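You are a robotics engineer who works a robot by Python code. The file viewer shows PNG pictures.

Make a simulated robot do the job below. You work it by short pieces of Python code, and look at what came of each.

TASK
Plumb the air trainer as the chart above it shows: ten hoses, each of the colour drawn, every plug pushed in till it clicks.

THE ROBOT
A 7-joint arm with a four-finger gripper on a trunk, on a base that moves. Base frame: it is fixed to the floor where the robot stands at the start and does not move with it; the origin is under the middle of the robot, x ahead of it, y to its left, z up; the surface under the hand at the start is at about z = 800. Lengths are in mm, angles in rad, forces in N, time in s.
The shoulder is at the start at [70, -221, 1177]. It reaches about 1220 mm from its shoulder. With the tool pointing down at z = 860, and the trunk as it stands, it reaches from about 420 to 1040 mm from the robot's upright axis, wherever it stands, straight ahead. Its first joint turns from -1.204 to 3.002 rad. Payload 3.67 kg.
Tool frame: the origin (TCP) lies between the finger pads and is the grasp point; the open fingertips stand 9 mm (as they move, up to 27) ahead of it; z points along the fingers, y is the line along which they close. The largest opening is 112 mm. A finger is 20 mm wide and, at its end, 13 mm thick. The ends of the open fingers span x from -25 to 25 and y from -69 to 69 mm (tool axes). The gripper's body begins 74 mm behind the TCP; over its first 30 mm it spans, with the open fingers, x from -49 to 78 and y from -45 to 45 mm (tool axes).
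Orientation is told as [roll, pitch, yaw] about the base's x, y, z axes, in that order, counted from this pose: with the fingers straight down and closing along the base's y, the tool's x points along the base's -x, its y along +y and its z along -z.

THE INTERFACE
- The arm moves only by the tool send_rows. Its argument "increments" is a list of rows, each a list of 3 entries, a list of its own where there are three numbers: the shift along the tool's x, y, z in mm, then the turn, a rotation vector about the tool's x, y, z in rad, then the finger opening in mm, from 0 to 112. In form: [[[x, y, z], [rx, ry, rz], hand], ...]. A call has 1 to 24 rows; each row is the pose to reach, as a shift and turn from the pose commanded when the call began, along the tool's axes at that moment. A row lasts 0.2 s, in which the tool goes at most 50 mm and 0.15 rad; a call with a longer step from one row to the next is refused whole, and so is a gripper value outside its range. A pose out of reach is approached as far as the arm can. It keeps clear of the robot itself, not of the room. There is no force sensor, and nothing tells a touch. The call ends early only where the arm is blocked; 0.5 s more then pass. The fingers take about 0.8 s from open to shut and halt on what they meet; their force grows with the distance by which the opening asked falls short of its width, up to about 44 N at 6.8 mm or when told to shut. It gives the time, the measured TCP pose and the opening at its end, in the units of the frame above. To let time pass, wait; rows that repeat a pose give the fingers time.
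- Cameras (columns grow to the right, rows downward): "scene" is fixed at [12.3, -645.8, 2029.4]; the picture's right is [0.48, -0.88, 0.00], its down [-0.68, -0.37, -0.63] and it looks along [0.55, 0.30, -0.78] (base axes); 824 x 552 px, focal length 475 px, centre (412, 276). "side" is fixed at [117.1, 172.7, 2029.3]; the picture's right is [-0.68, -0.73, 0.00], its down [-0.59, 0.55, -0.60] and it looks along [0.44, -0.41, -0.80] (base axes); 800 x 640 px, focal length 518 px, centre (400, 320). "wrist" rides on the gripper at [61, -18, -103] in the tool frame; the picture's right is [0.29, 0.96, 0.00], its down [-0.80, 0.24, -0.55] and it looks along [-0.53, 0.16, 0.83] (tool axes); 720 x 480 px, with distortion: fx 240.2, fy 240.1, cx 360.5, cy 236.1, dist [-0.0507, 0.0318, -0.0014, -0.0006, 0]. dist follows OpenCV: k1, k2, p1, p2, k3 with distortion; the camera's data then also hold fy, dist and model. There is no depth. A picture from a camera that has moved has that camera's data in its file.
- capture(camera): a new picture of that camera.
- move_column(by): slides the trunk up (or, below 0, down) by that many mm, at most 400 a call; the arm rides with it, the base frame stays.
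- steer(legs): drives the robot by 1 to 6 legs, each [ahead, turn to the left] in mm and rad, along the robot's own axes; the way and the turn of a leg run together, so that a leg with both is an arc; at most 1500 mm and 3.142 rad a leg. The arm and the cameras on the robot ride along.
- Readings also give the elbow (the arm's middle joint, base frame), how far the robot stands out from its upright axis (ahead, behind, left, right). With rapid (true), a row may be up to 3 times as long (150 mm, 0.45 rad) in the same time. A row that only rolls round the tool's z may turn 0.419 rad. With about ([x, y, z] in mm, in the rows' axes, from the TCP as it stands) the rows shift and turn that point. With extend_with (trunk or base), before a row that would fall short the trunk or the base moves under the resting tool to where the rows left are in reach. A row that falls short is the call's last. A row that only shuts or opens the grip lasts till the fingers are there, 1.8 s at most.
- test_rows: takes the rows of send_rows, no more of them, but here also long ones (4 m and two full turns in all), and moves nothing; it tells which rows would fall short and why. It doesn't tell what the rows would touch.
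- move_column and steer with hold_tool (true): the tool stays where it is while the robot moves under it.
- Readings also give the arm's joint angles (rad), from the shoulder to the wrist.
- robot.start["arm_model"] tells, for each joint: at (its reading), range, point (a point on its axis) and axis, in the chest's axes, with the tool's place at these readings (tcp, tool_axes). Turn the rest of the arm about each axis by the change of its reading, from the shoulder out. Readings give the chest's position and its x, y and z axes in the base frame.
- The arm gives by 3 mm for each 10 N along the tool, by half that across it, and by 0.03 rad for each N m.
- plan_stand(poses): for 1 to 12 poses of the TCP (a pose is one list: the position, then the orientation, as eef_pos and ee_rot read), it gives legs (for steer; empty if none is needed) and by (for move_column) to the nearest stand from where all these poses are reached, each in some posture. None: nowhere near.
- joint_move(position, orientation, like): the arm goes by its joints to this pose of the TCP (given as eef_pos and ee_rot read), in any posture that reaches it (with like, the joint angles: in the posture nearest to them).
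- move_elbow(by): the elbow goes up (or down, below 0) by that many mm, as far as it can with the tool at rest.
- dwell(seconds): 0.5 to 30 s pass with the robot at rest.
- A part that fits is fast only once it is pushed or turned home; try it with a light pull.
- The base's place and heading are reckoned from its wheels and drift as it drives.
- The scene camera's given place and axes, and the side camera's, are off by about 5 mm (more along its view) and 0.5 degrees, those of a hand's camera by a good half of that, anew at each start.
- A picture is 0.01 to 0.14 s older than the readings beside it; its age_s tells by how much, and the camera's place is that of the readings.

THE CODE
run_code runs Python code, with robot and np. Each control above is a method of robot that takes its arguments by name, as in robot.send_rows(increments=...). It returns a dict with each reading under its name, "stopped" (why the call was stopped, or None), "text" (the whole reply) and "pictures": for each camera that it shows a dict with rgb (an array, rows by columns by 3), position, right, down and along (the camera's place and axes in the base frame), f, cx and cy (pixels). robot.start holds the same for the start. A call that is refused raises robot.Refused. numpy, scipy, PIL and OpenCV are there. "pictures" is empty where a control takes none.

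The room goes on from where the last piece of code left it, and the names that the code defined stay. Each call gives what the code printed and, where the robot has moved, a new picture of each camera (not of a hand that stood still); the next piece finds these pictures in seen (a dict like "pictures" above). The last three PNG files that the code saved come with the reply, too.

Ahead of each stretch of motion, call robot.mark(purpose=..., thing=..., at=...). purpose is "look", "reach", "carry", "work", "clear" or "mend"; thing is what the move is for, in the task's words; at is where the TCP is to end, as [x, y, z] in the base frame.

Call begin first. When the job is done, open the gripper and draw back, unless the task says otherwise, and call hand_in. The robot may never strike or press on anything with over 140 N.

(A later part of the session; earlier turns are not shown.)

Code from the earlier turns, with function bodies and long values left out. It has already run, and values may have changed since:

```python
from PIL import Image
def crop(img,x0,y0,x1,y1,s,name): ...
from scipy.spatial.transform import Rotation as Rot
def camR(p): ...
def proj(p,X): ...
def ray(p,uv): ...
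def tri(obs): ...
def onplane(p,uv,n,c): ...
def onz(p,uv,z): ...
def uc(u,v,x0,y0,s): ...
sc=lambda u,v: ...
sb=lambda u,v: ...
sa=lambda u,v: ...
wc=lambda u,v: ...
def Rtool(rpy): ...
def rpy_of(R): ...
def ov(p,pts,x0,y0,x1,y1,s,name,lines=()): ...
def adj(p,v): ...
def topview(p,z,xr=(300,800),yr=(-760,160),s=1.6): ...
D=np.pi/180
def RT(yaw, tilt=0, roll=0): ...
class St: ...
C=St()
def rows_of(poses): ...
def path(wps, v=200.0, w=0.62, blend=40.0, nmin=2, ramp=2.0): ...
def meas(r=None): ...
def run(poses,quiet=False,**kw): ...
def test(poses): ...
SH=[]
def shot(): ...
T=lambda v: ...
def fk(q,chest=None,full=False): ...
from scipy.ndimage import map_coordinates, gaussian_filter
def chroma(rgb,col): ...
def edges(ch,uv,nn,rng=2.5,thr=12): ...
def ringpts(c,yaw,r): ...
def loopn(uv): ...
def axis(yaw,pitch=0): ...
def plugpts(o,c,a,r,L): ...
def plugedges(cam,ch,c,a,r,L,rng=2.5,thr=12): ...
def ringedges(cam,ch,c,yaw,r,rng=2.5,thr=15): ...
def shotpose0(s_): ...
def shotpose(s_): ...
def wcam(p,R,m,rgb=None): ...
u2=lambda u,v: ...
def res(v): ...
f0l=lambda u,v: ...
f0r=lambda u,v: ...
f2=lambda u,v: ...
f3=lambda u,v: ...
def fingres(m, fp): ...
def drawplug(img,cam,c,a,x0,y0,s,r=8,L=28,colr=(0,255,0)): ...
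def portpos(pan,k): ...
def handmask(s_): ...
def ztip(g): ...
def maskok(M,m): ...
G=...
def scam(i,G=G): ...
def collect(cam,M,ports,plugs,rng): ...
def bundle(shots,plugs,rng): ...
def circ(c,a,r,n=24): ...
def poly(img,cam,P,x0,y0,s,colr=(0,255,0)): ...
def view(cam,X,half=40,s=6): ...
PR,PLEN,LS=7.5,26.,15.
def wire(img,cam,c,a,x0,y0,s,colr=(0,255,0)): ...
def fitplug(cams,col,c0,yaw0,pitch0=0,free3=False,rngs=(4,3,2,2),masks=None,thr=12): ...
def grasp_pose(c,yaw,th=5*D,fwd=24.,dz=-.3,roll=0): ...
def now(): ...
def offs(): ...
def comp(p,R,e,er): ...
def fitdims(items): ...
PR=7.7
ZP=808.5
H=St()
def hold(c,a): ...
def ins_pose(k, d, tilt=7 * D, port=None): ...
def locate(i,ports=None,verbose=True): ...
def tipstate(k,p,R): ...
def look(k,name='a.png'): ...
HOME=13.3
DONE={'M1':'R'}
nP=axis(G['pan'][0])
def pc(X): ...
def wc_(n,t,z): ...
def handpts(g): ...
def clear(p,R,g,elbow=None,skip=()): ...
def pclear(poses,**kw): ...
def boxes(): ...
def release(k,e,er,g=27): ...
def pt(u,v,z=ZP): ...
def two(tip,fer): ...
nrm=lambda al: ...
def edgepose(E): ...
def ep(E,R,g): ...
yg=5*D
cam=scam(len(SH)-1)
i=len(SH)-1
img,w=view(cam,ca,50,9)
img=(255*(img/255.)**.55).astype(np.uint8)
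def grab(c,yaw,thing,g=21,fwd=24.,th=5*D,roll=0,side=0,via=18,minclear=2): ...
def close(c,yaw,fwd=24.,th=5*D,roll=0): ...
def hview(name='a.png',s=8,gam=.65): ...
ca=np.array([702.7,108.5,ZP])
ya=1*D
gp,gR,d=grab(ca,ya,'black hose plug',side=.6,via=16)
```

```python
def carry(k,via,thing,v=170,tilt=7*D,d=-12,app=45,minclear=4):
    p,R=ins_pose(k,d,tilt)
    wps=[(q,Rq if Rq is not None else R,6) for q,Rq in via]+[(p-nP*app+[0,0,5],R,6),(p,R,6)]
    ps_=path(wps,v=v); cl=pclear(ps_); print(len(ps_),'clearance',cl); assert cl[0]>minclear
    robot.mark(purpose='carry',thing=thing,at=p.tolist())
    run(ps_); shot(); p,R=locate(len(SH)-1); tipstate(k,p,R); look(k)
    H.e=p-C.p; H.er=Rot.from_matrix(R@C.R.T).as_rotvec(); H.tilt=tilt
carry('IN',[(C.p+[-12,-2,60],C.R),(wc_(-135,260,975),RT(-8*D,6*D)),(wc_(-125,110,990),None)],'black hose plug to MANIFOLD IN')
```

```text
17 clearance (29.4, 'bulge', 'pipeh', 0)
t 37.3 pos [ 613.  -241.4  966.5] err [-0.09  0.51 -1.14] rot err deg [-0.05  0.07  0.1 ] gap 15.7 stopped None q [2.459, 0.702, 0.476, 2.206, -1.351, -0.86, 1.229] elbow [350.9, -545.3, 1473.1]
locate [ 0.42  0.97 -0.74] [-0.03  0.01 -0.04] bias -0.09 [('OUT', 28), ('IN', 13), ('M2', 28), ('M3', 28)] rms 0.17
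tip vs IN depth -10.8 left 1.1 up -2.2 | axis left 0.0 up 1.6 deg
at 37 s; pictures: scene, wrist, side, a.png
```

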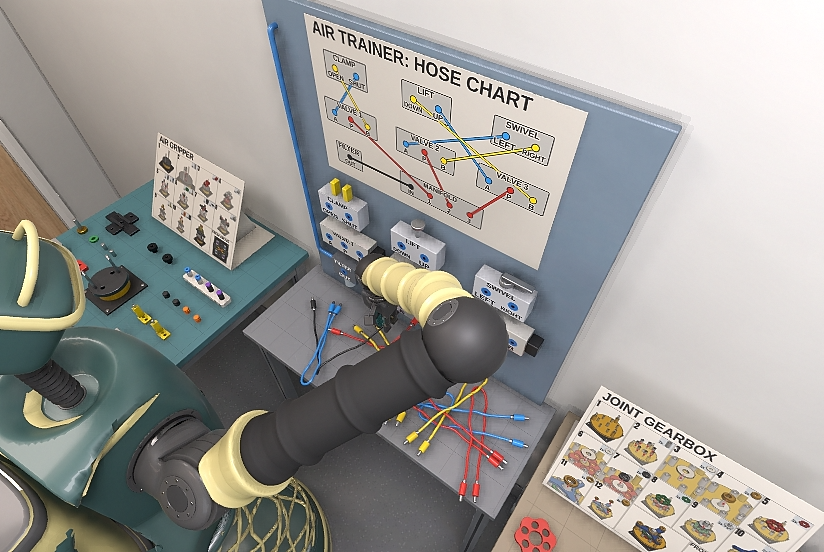

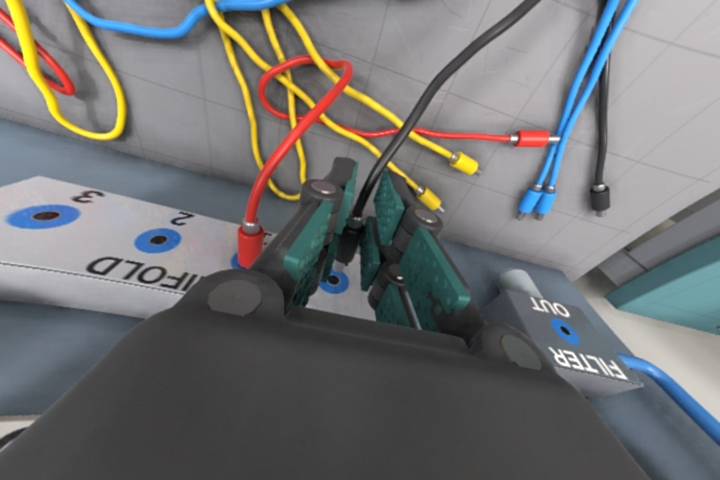

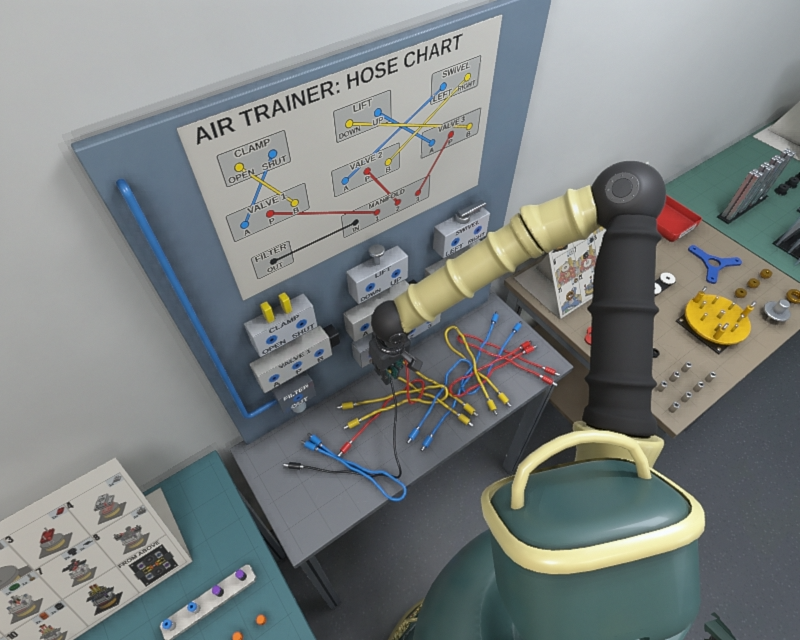

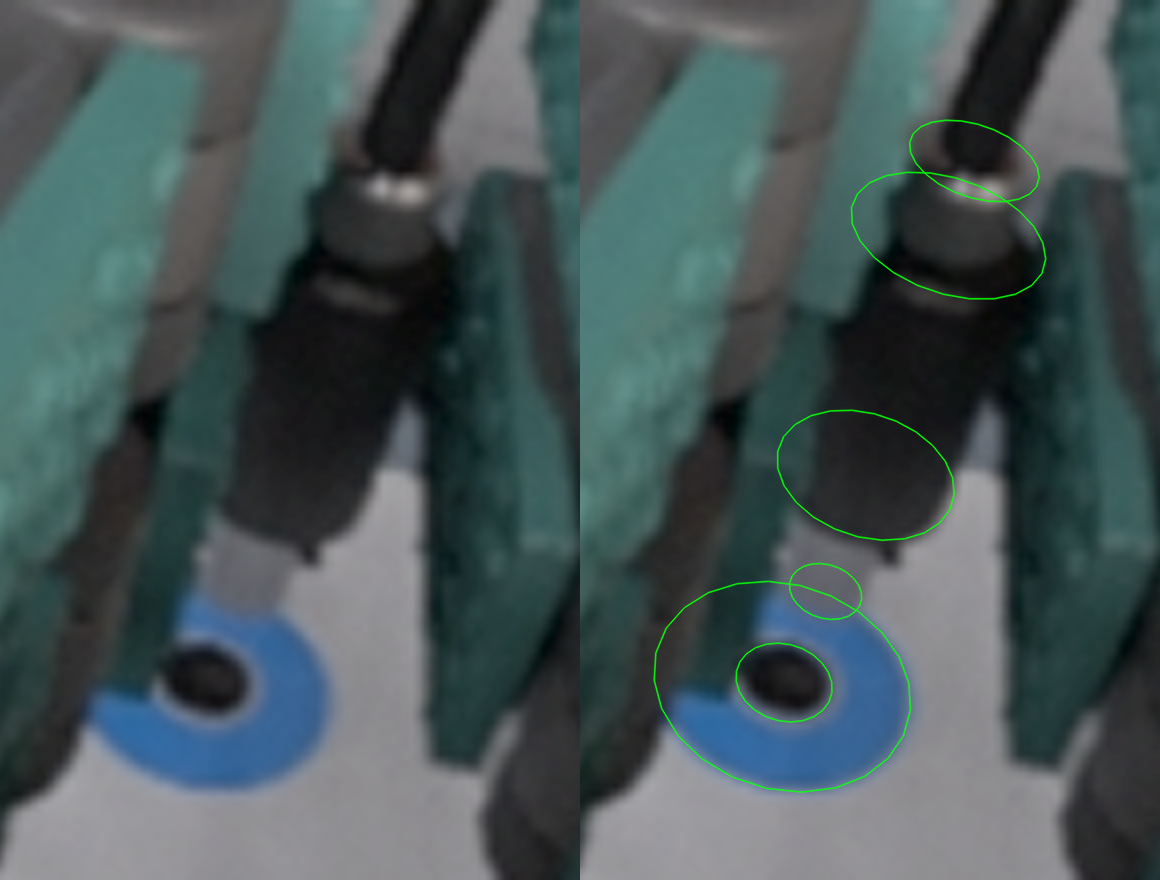

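```python
def depth(k,p,R): return (p+R@(H.c+H.a*(PLEN/2+LS))-portpos(G['pan'],k))@nP
def insert(k,thing,col):
    e,er,tl=H.e,H.er,H.tilt
    robot.mark(purpose='work',thing=thing,at=ins_pose(k,HOME,tl)[0].tolist())
    run([(*comp(*ins_pose(k,d,tl),e,er),6) for d in(-8,-4,-.5,3,8,13,17,19.5)],quiet=True); shot()
    p,R=locate(len(SH)-1,verbose=False); tipstate(k,p,R); a=look(k,None); d1=depth(k,p,R)
    if abs(d1-HOME)>1.6:
        Image.fromarray(a).save('a.png'); print('NOT HOME?'); return False
    run([(*comp(*ins_pose(k,d,tl),e,er),6) for d in(15.5,12,d1-3.5)],quiet=True); shot()
    p,R=locate(len(SH)-1,verbose=False); tipstate(k,p,R); b=look(k,None); d2=depth(k,p,R)
    Image.fromarray(np.hstack([a,b[:,:580]])).save('a.png'); H.home=d1
    ok=d1-d2<.9; print('holds' if ok else 'CAME OUT',round(d1,2),round(d2,2),'gap',C.last['finger_gap'])
    if ok: DONE[k]=col
    return ok
insert('IN','black hose plug into MANIFOLD IN','K')
crop(SH[-1]['pic']['rgb'],400,0,720,260,4,'b.png')
```

```text
tip vs IN depth 11.9 left 0.1 up 1.0 | axis left 0.2 up 1.0 deg
tip vs IN depth 11.7 left 0.2 up 1.1 | axis left 0.2 up 1.9 deg
holds 11.9 11.73 gap 15.7
at 40 s; pictures: scene, wrist, side, a.png, b.png
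```

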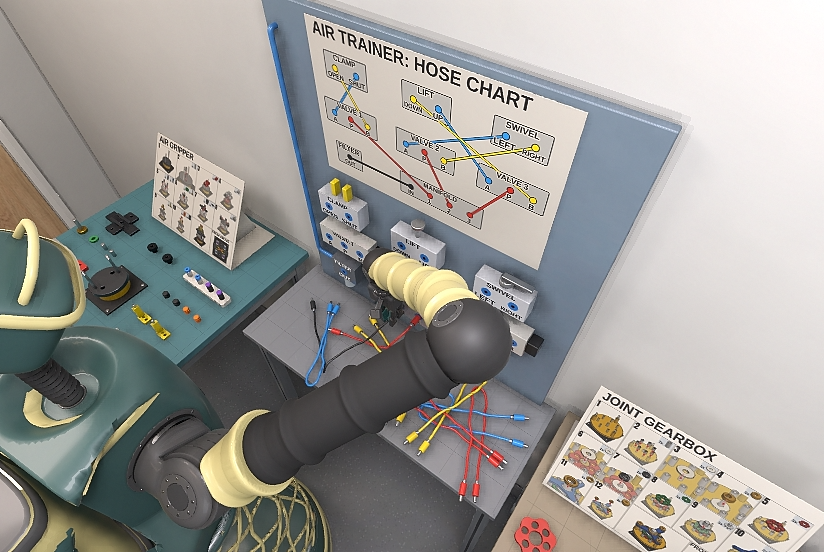

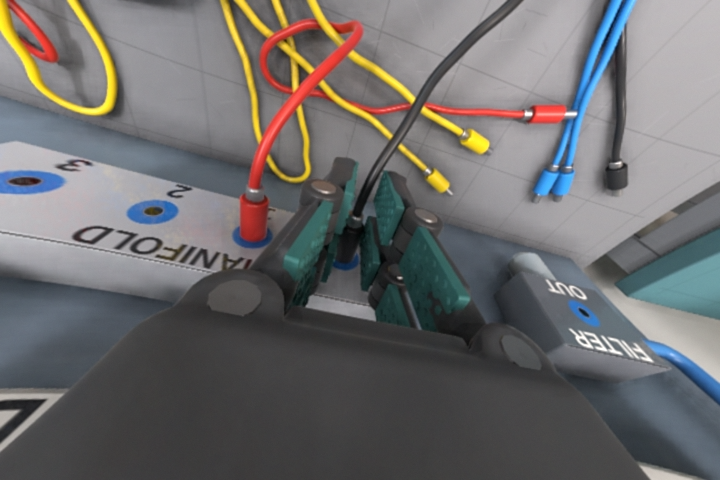

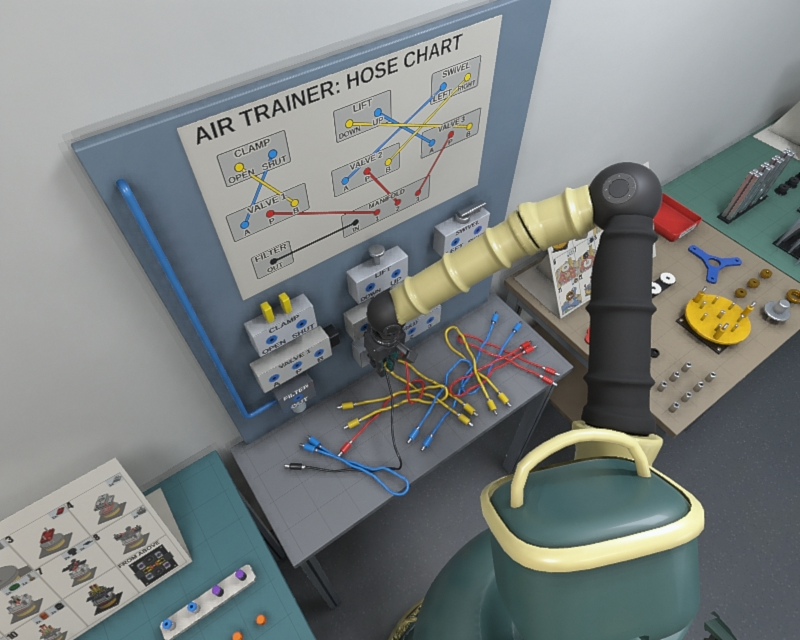

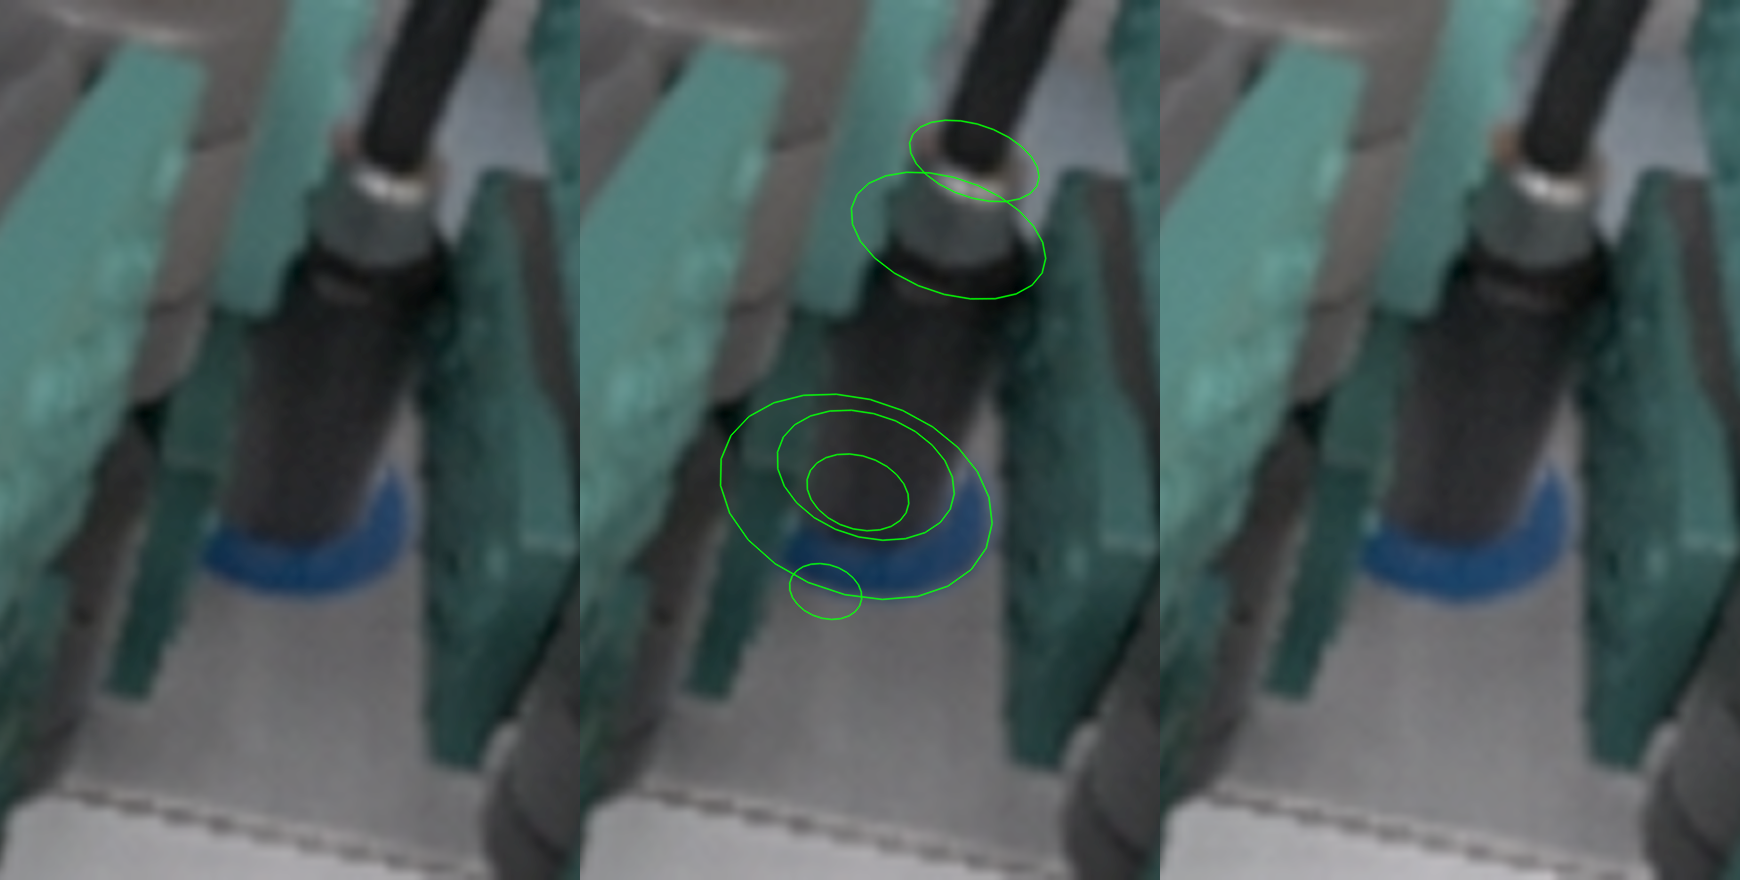

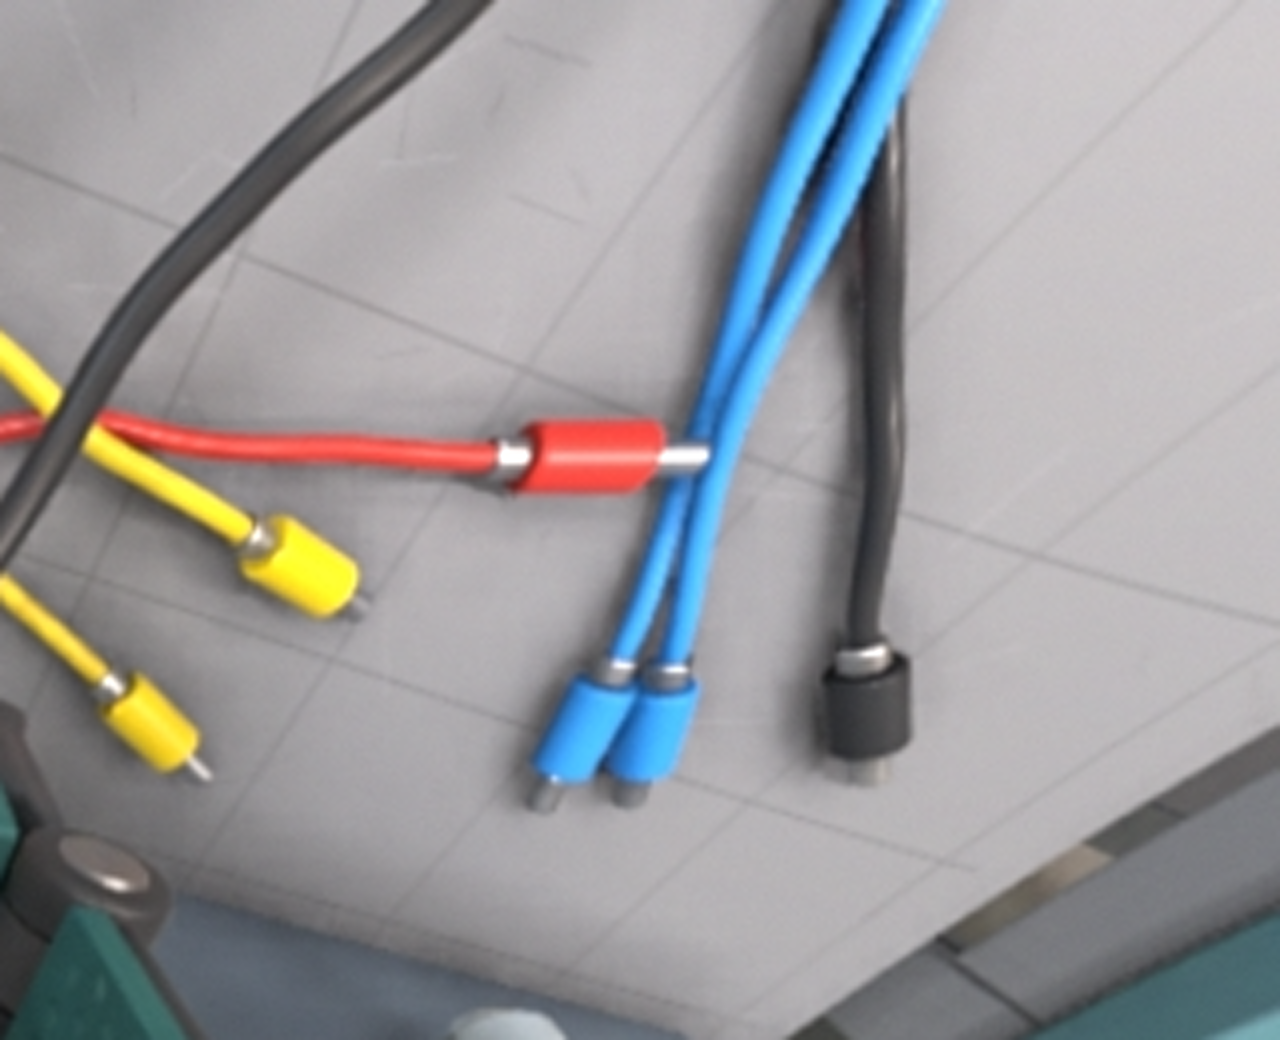

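```python
def fcams(): return adj(seen['scene'],G['vS']),adj(seen['side'],G['vD'])
cam=scam(len(SH)-1); q=lambda u,v: onz(cam,uc(u,v,400,0,4),ZP)
cb,yb=two(q(868,778),q(864,648)); print(cb,yb/D)
cb,yb,_=fitplug([cam],'K',cb,yb,rngs=(2,1.5))
def hover(c,yaw,h=70,th=5*D,back=4):
    gp,gR=grasp_pose(c,yaw,th); return gp+[0,0,h]-axis(yaw)*back+np.cross([0,0,1.],axis(yaw))*-3,gR
def leave(k,via,hov,Rh,thing,g=24,v=190,out=(25,35),minclear=4,name=None):
    p,R=comp(*ins_pose(k,H.home,H.tilt),H.e,H.er)
    save=(C.p,C.R,C.g); C.p,C.R,C.g=p,R,27
    ps_=path([(p-nP*out[0]+[0,0,out[1]],R,27)]+[(q_,Rq,g) for q_,Rq in via]+[(hov,Rh,g)],v=v); C.p,C.R,C.g=save
    cl=pclear(ps_[2:],skip=('plug'+k,)); print(len(ps_),'clearance',cl); assert cl[0]>minclear
    robot.mark(purpose='clear',thing=name or 'plug in '+k,at=(p-nP*out[0]+[0,0,out[1]]).tolist())
    run([(p,R,16),(p,R,27)],quiet=True)
    robot.mark(purpose='reach',thing=thing,at=hov.tolist())
    run(ps_); shot()
hov,Rh=hover(cb,yb); print(hov)
leave('IN',[(wc_(-120,200,1005),RT(10*D,6*D)),(hov+[-10,-10,60],Rh)],hov,Rh,'second black hose plug',name='black hose plug in MANIFOLD IN')
cam=scam(len(SH)-1); cb,yb,_=fitplug([cam],'K',cb,yb,masks=[handmask(SH[-1])],rngs=(3,2,1.5))
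img,w0=view(cam,cb,60,8); img=(255*(img/255.)**.65).astype(np.uint8); wire(img,cam,cb,axis(yb),*w0); Image.fromarray(img).save('a.png')
```

```text
[634.76  42.07 808.5 ] 45.08739904593861
plug [634.76  42.17 808.5 ] yaw 45.2 pitch 0.0 n [20] rms 0.16
[615.8   18.81 899.54]
14 clearance (44.0, 'bulge', 'valve', 0)
t 44.4 pos [613.1  19.  898.3] err [-2.7   0.19 -1.24] rot err deg [ 0.03 -0.03 -0.12] gap 24.1 stopped None q [2.124, 0.323, 0.817, 2.058, -1.346, -0.806, 0.684] elbow [507.7, -360.7, 1416.3]
plug [633.73  44.49 808.5 ] yaw 44.6 pitch 0.0 n [20] rms 0.28
at 44 s; pictures: scene, wrist, side, a.png
```

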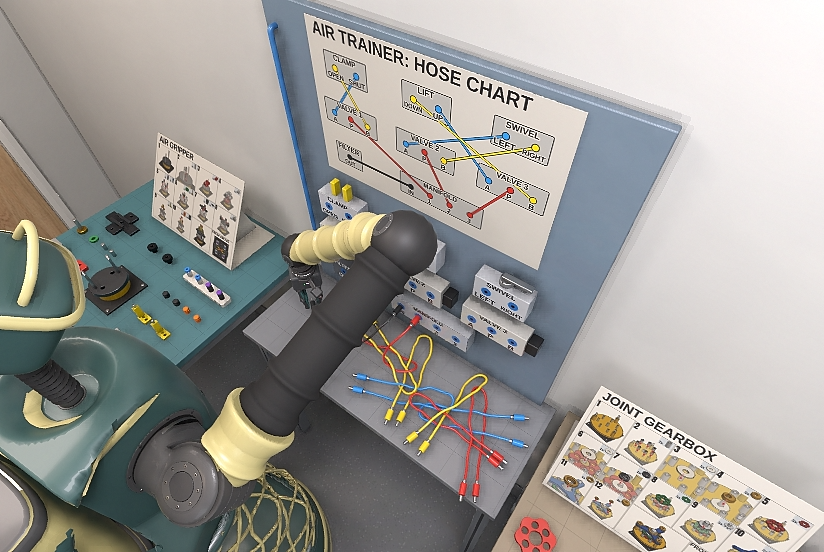

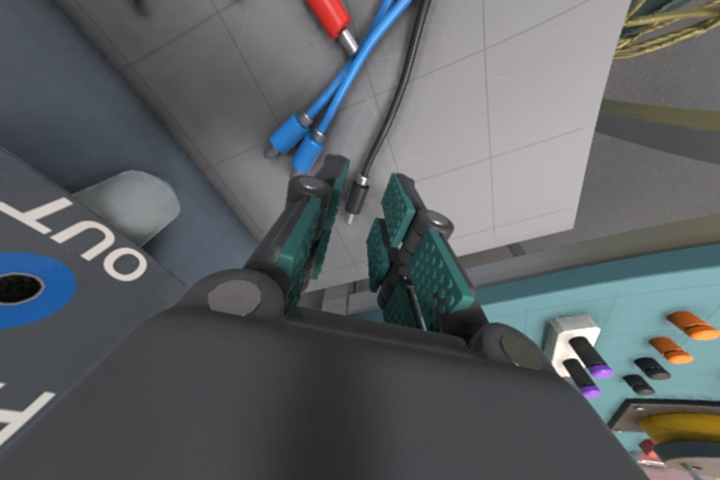

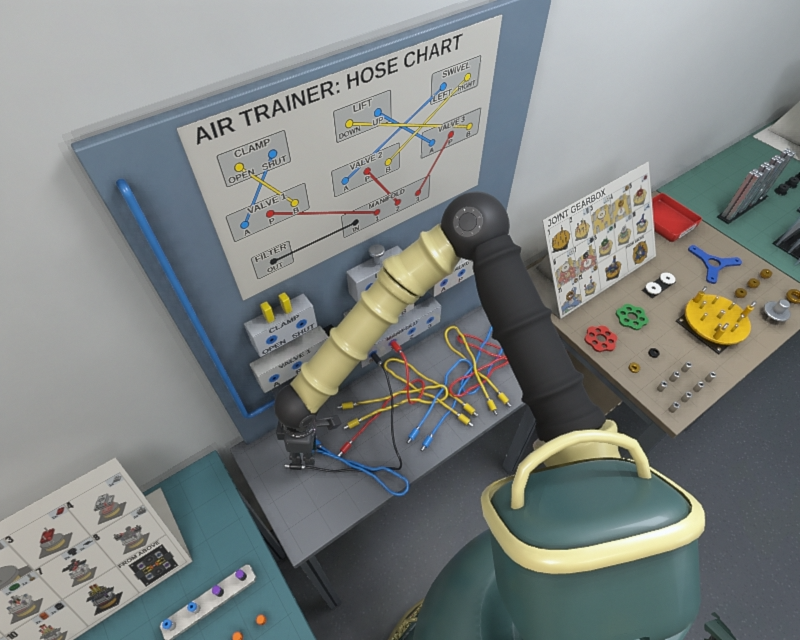

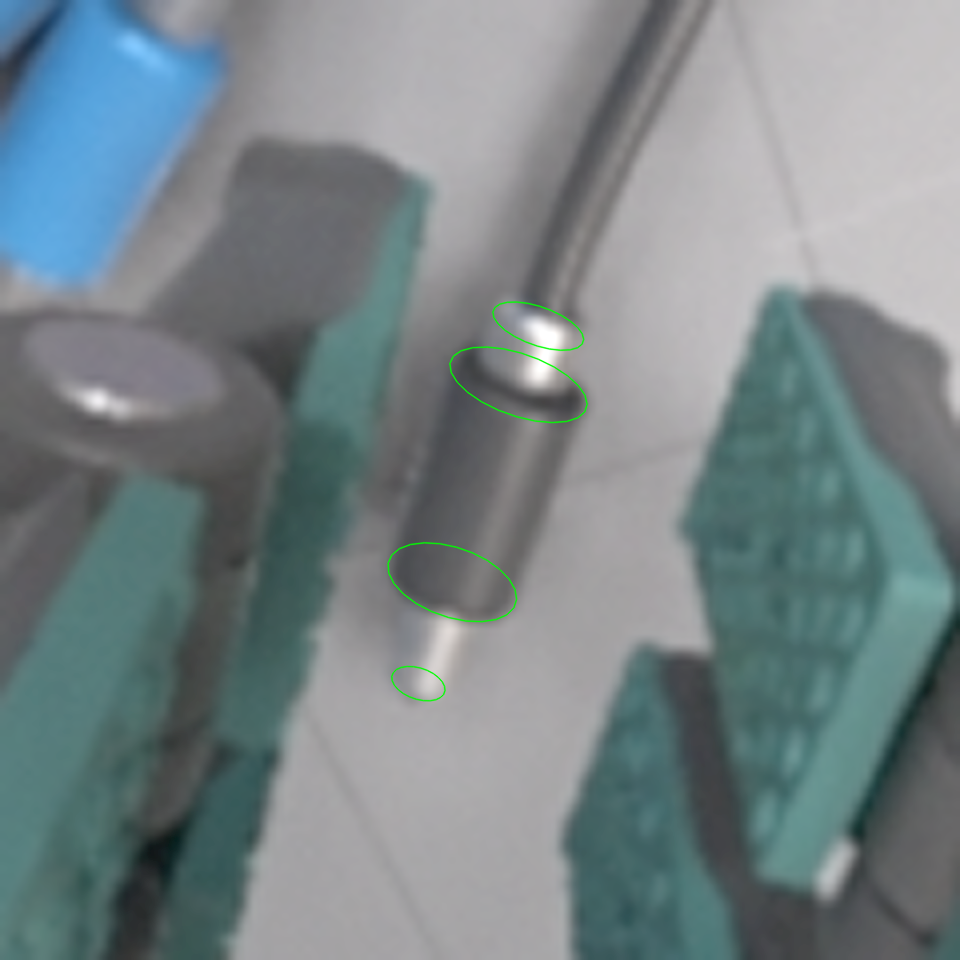

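```python
gp,gR,d=grab(cb,yb,'second black hose plug',g=24)
assert d[2]<2.6
close(cb,yb); hview('b.png'); assert 15<C.last['finger_gap']<17
carry('OUT',[(C.p+[-6,-4,55],C.R),(wc_(-125,270,960),RT(10*D,6*D))],'black hose plug to FILTER OUT',v=140,app=35)
```

```text
clearance (49.4, 'body', 'filter', 0)
off target [ 1.75 -0.57 -0.83]
t 46.6 pos [614.8  26.6 829.7] err [ 0.33 -0.22  0.63] rot err deg [-0.14  0.06  0.22] gap 16.0 stopped None q [2.037, 0.257, 0.757, 2.023, -1.454, -0.73, 0.773] elbow [538.3, -328.4, 1380.0]
off target [-1.03  0.3  -0.48]
held [-24.62   0.    22.72] 4.848107367653683
12 clearance (31.1, 'bulge', 'valve', 11)
t 49.5 pos [639.  -33.3 965.2] err [-0.73  0.3  -1.64] rot err deg [-0.01 -0.1  -0.01] gap 16.0 stopped None q [2.304, 0.332, 0.721, 2.066, -1.234, -0.826, 1.475] elbow [459.8, -367.4, 1490.9]
locate [0.18 0.35 0.47] [ 0. -0.  0.] bias -0.09 [('OUT', 15)] rms 0.26
tip vs OUT depth -12.2 left 0.3 up -1.5 | axis left -0.0 up 2.3 deg
at 50 s; pictures: scene, wrist, side, b.png, a.png
```

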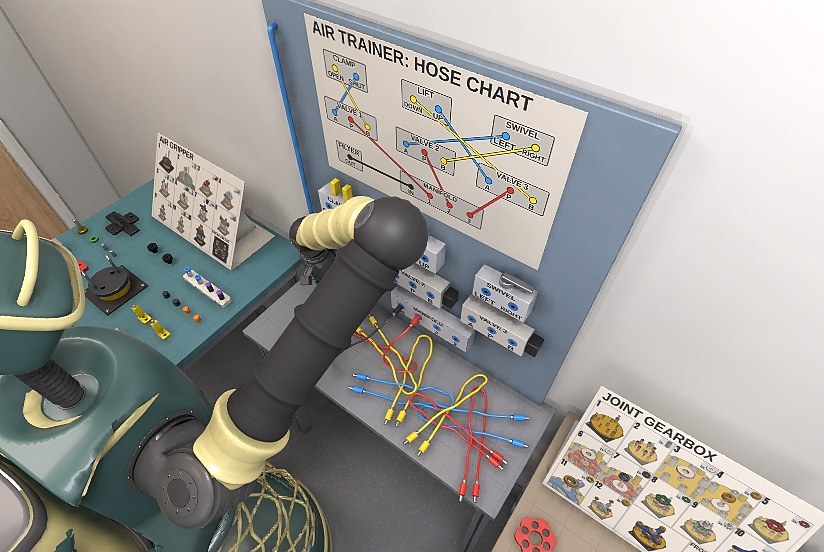

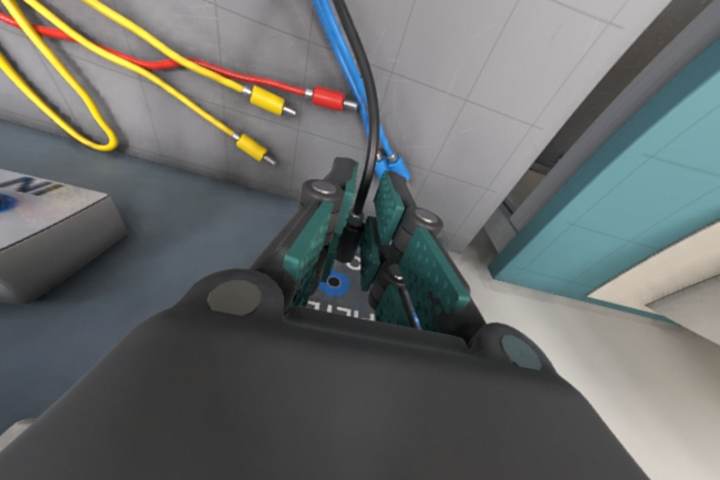

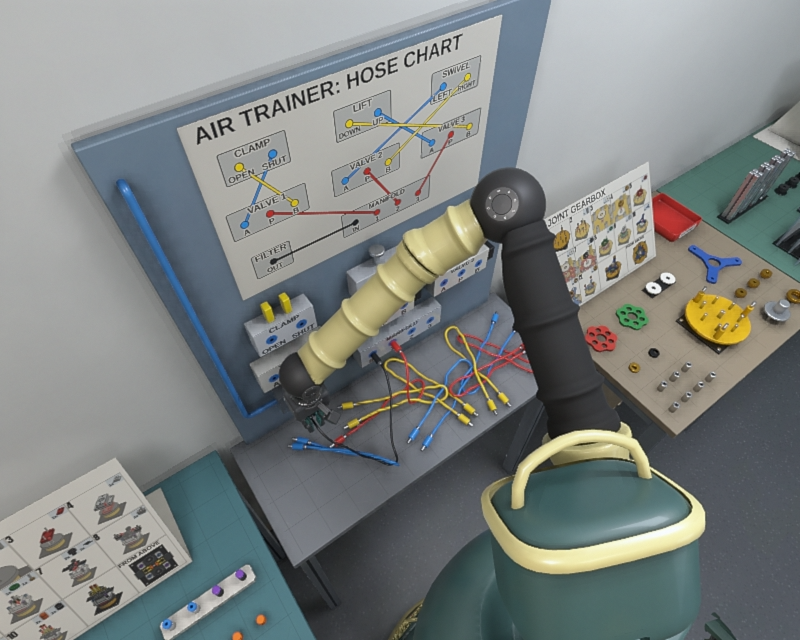

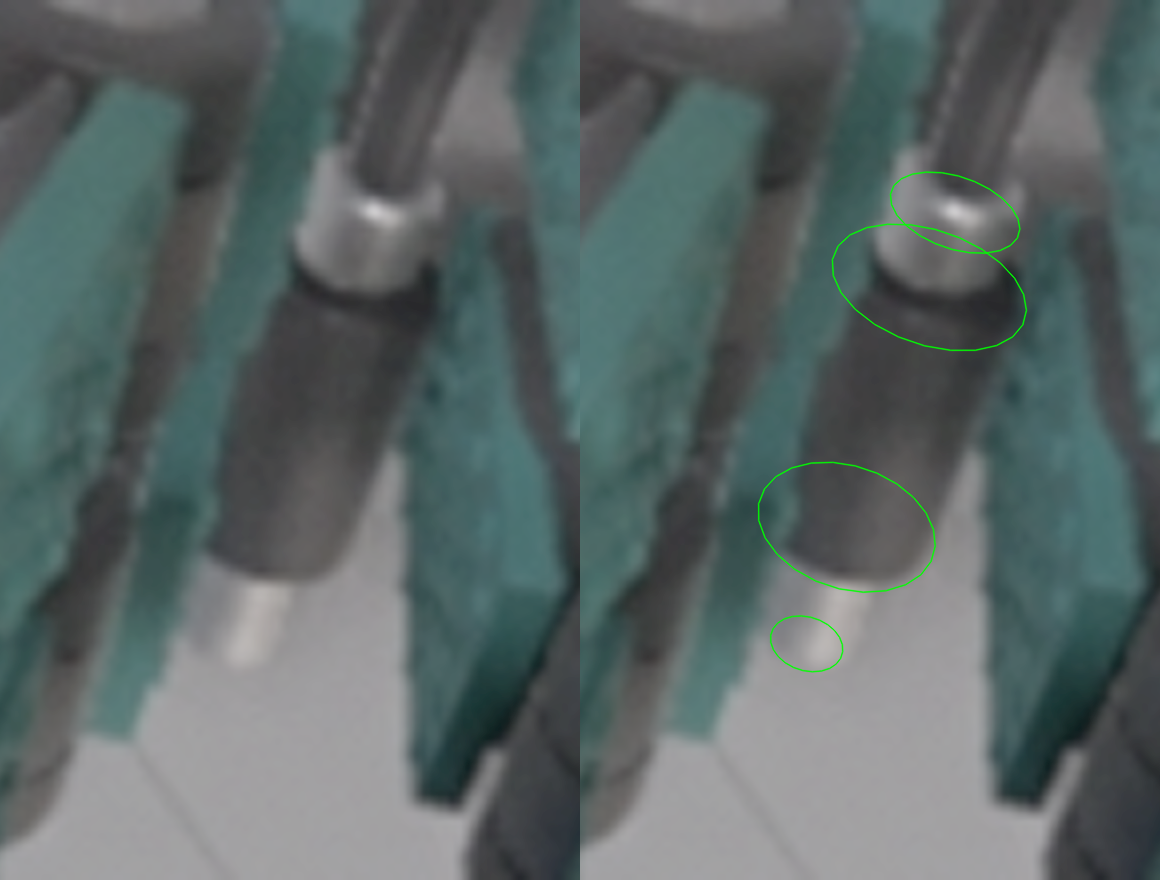

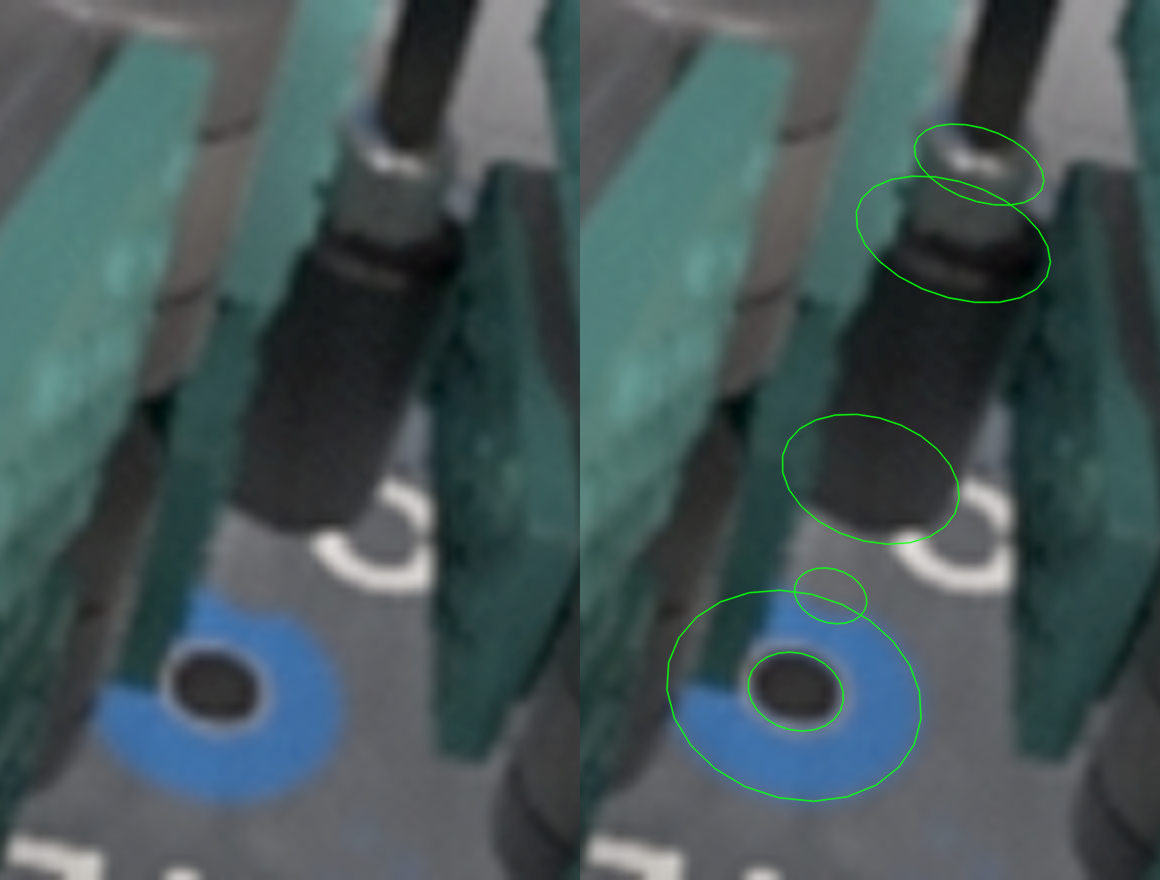

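```python
def front_shift(i,col,c,a):
    cam=wcam(np.zeros(3),np.eye(3),G['m'],SH[i]['pic']['rgb']); ch=gaussian_filter(chroma(cam['rgb'],col),.4); x=0
    up_=np.cross(a,[0,1.,0]); up_*=-np.sign(up_[2]); an=np.array([-15,0,15,30,45,60])*D
    for rng in(3,1.5):
        P=c+a*(x+PLEN/2)+PR*(np.cos(an)[:,None]*up_+np.sin(an)[:,None]*np.array([0,1.,0]))
        uv=proj(cam,P); n=uv-proj(cam,c+a*(x+PLEN/2)); n/=np.linalg.norm(n,axis=1)[:,None]
        m,ok=edges(ch,uv,n,rng,8); J=((proj(cam,P+a)-uv)*n).sum(1); r=((m-uv)*n).sum(1)
        if ok.sum()<3: return None
        x+=np.median((r/J)[ok][:4])
    return x
aT=np.array([-np.cos(5*D),0,np.sin(5*D)]); cT=np.array([-24,0,23.4])
for i,s_ in enumerate(SH):
    if s_['g']==6: print(i,round(s_['last']['time'],1),front_shift(i,'R' if i<11 else 'K',cT,aT))
```

```text
5 9.1 -0.09834593095306912
6 13.9 -0.26727901393100334
7 15.2 -0.10152835334973082
8 16.5 -0.11923805669425028
9 17.0 -0.1744128419561454
10 17.8 -0.12272999348235361
17 33.3 0.6326698441747538
18 37.3 0.7287326605539312
19 39.3 0.6865388829480195
20 40.3 0.9753375746835617
23 46.6 0.4055620845646639
24 49.5 0.3986959671422499
at 50 s; pictures: none, as the robot has not moved
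```

```python
def refine(col,zt=None):
    c0=H.c.copy(); c0[2]=(c0[2]+2*23.4)/3 if zt is None else zt
    x=front_shift(len(SH)-1,col,c0,H.a)
    if x is None or abs(x)>3.5: print('refine failed',x); return
    H.c=c0+H.a*(x+.12); print('held now',H.c)
refine('K'); insert('OUT','black hose plug into FILTER OUT','K')
crop(SH[-1]['pic']['rgb'],160,0,480,240,4,'b.png'); crop(seen['side']['rgb'],270,330,470,490,7,'c.png')
```

```text
held now [-24.28   0.    23.15]
tip vs OUT depth 13.2 left 0.8 up 0.8 | axis left 0.1 up 1.0 deg
tip vs OUT depth 13.3 left -0.0 up 0.9 | axis left 0.2 up 1.8 deg
holds 13.17 13.28 gap 16.0
at 52 s; pictures: scene, wrist, side, a.png, b.png, c.png
```

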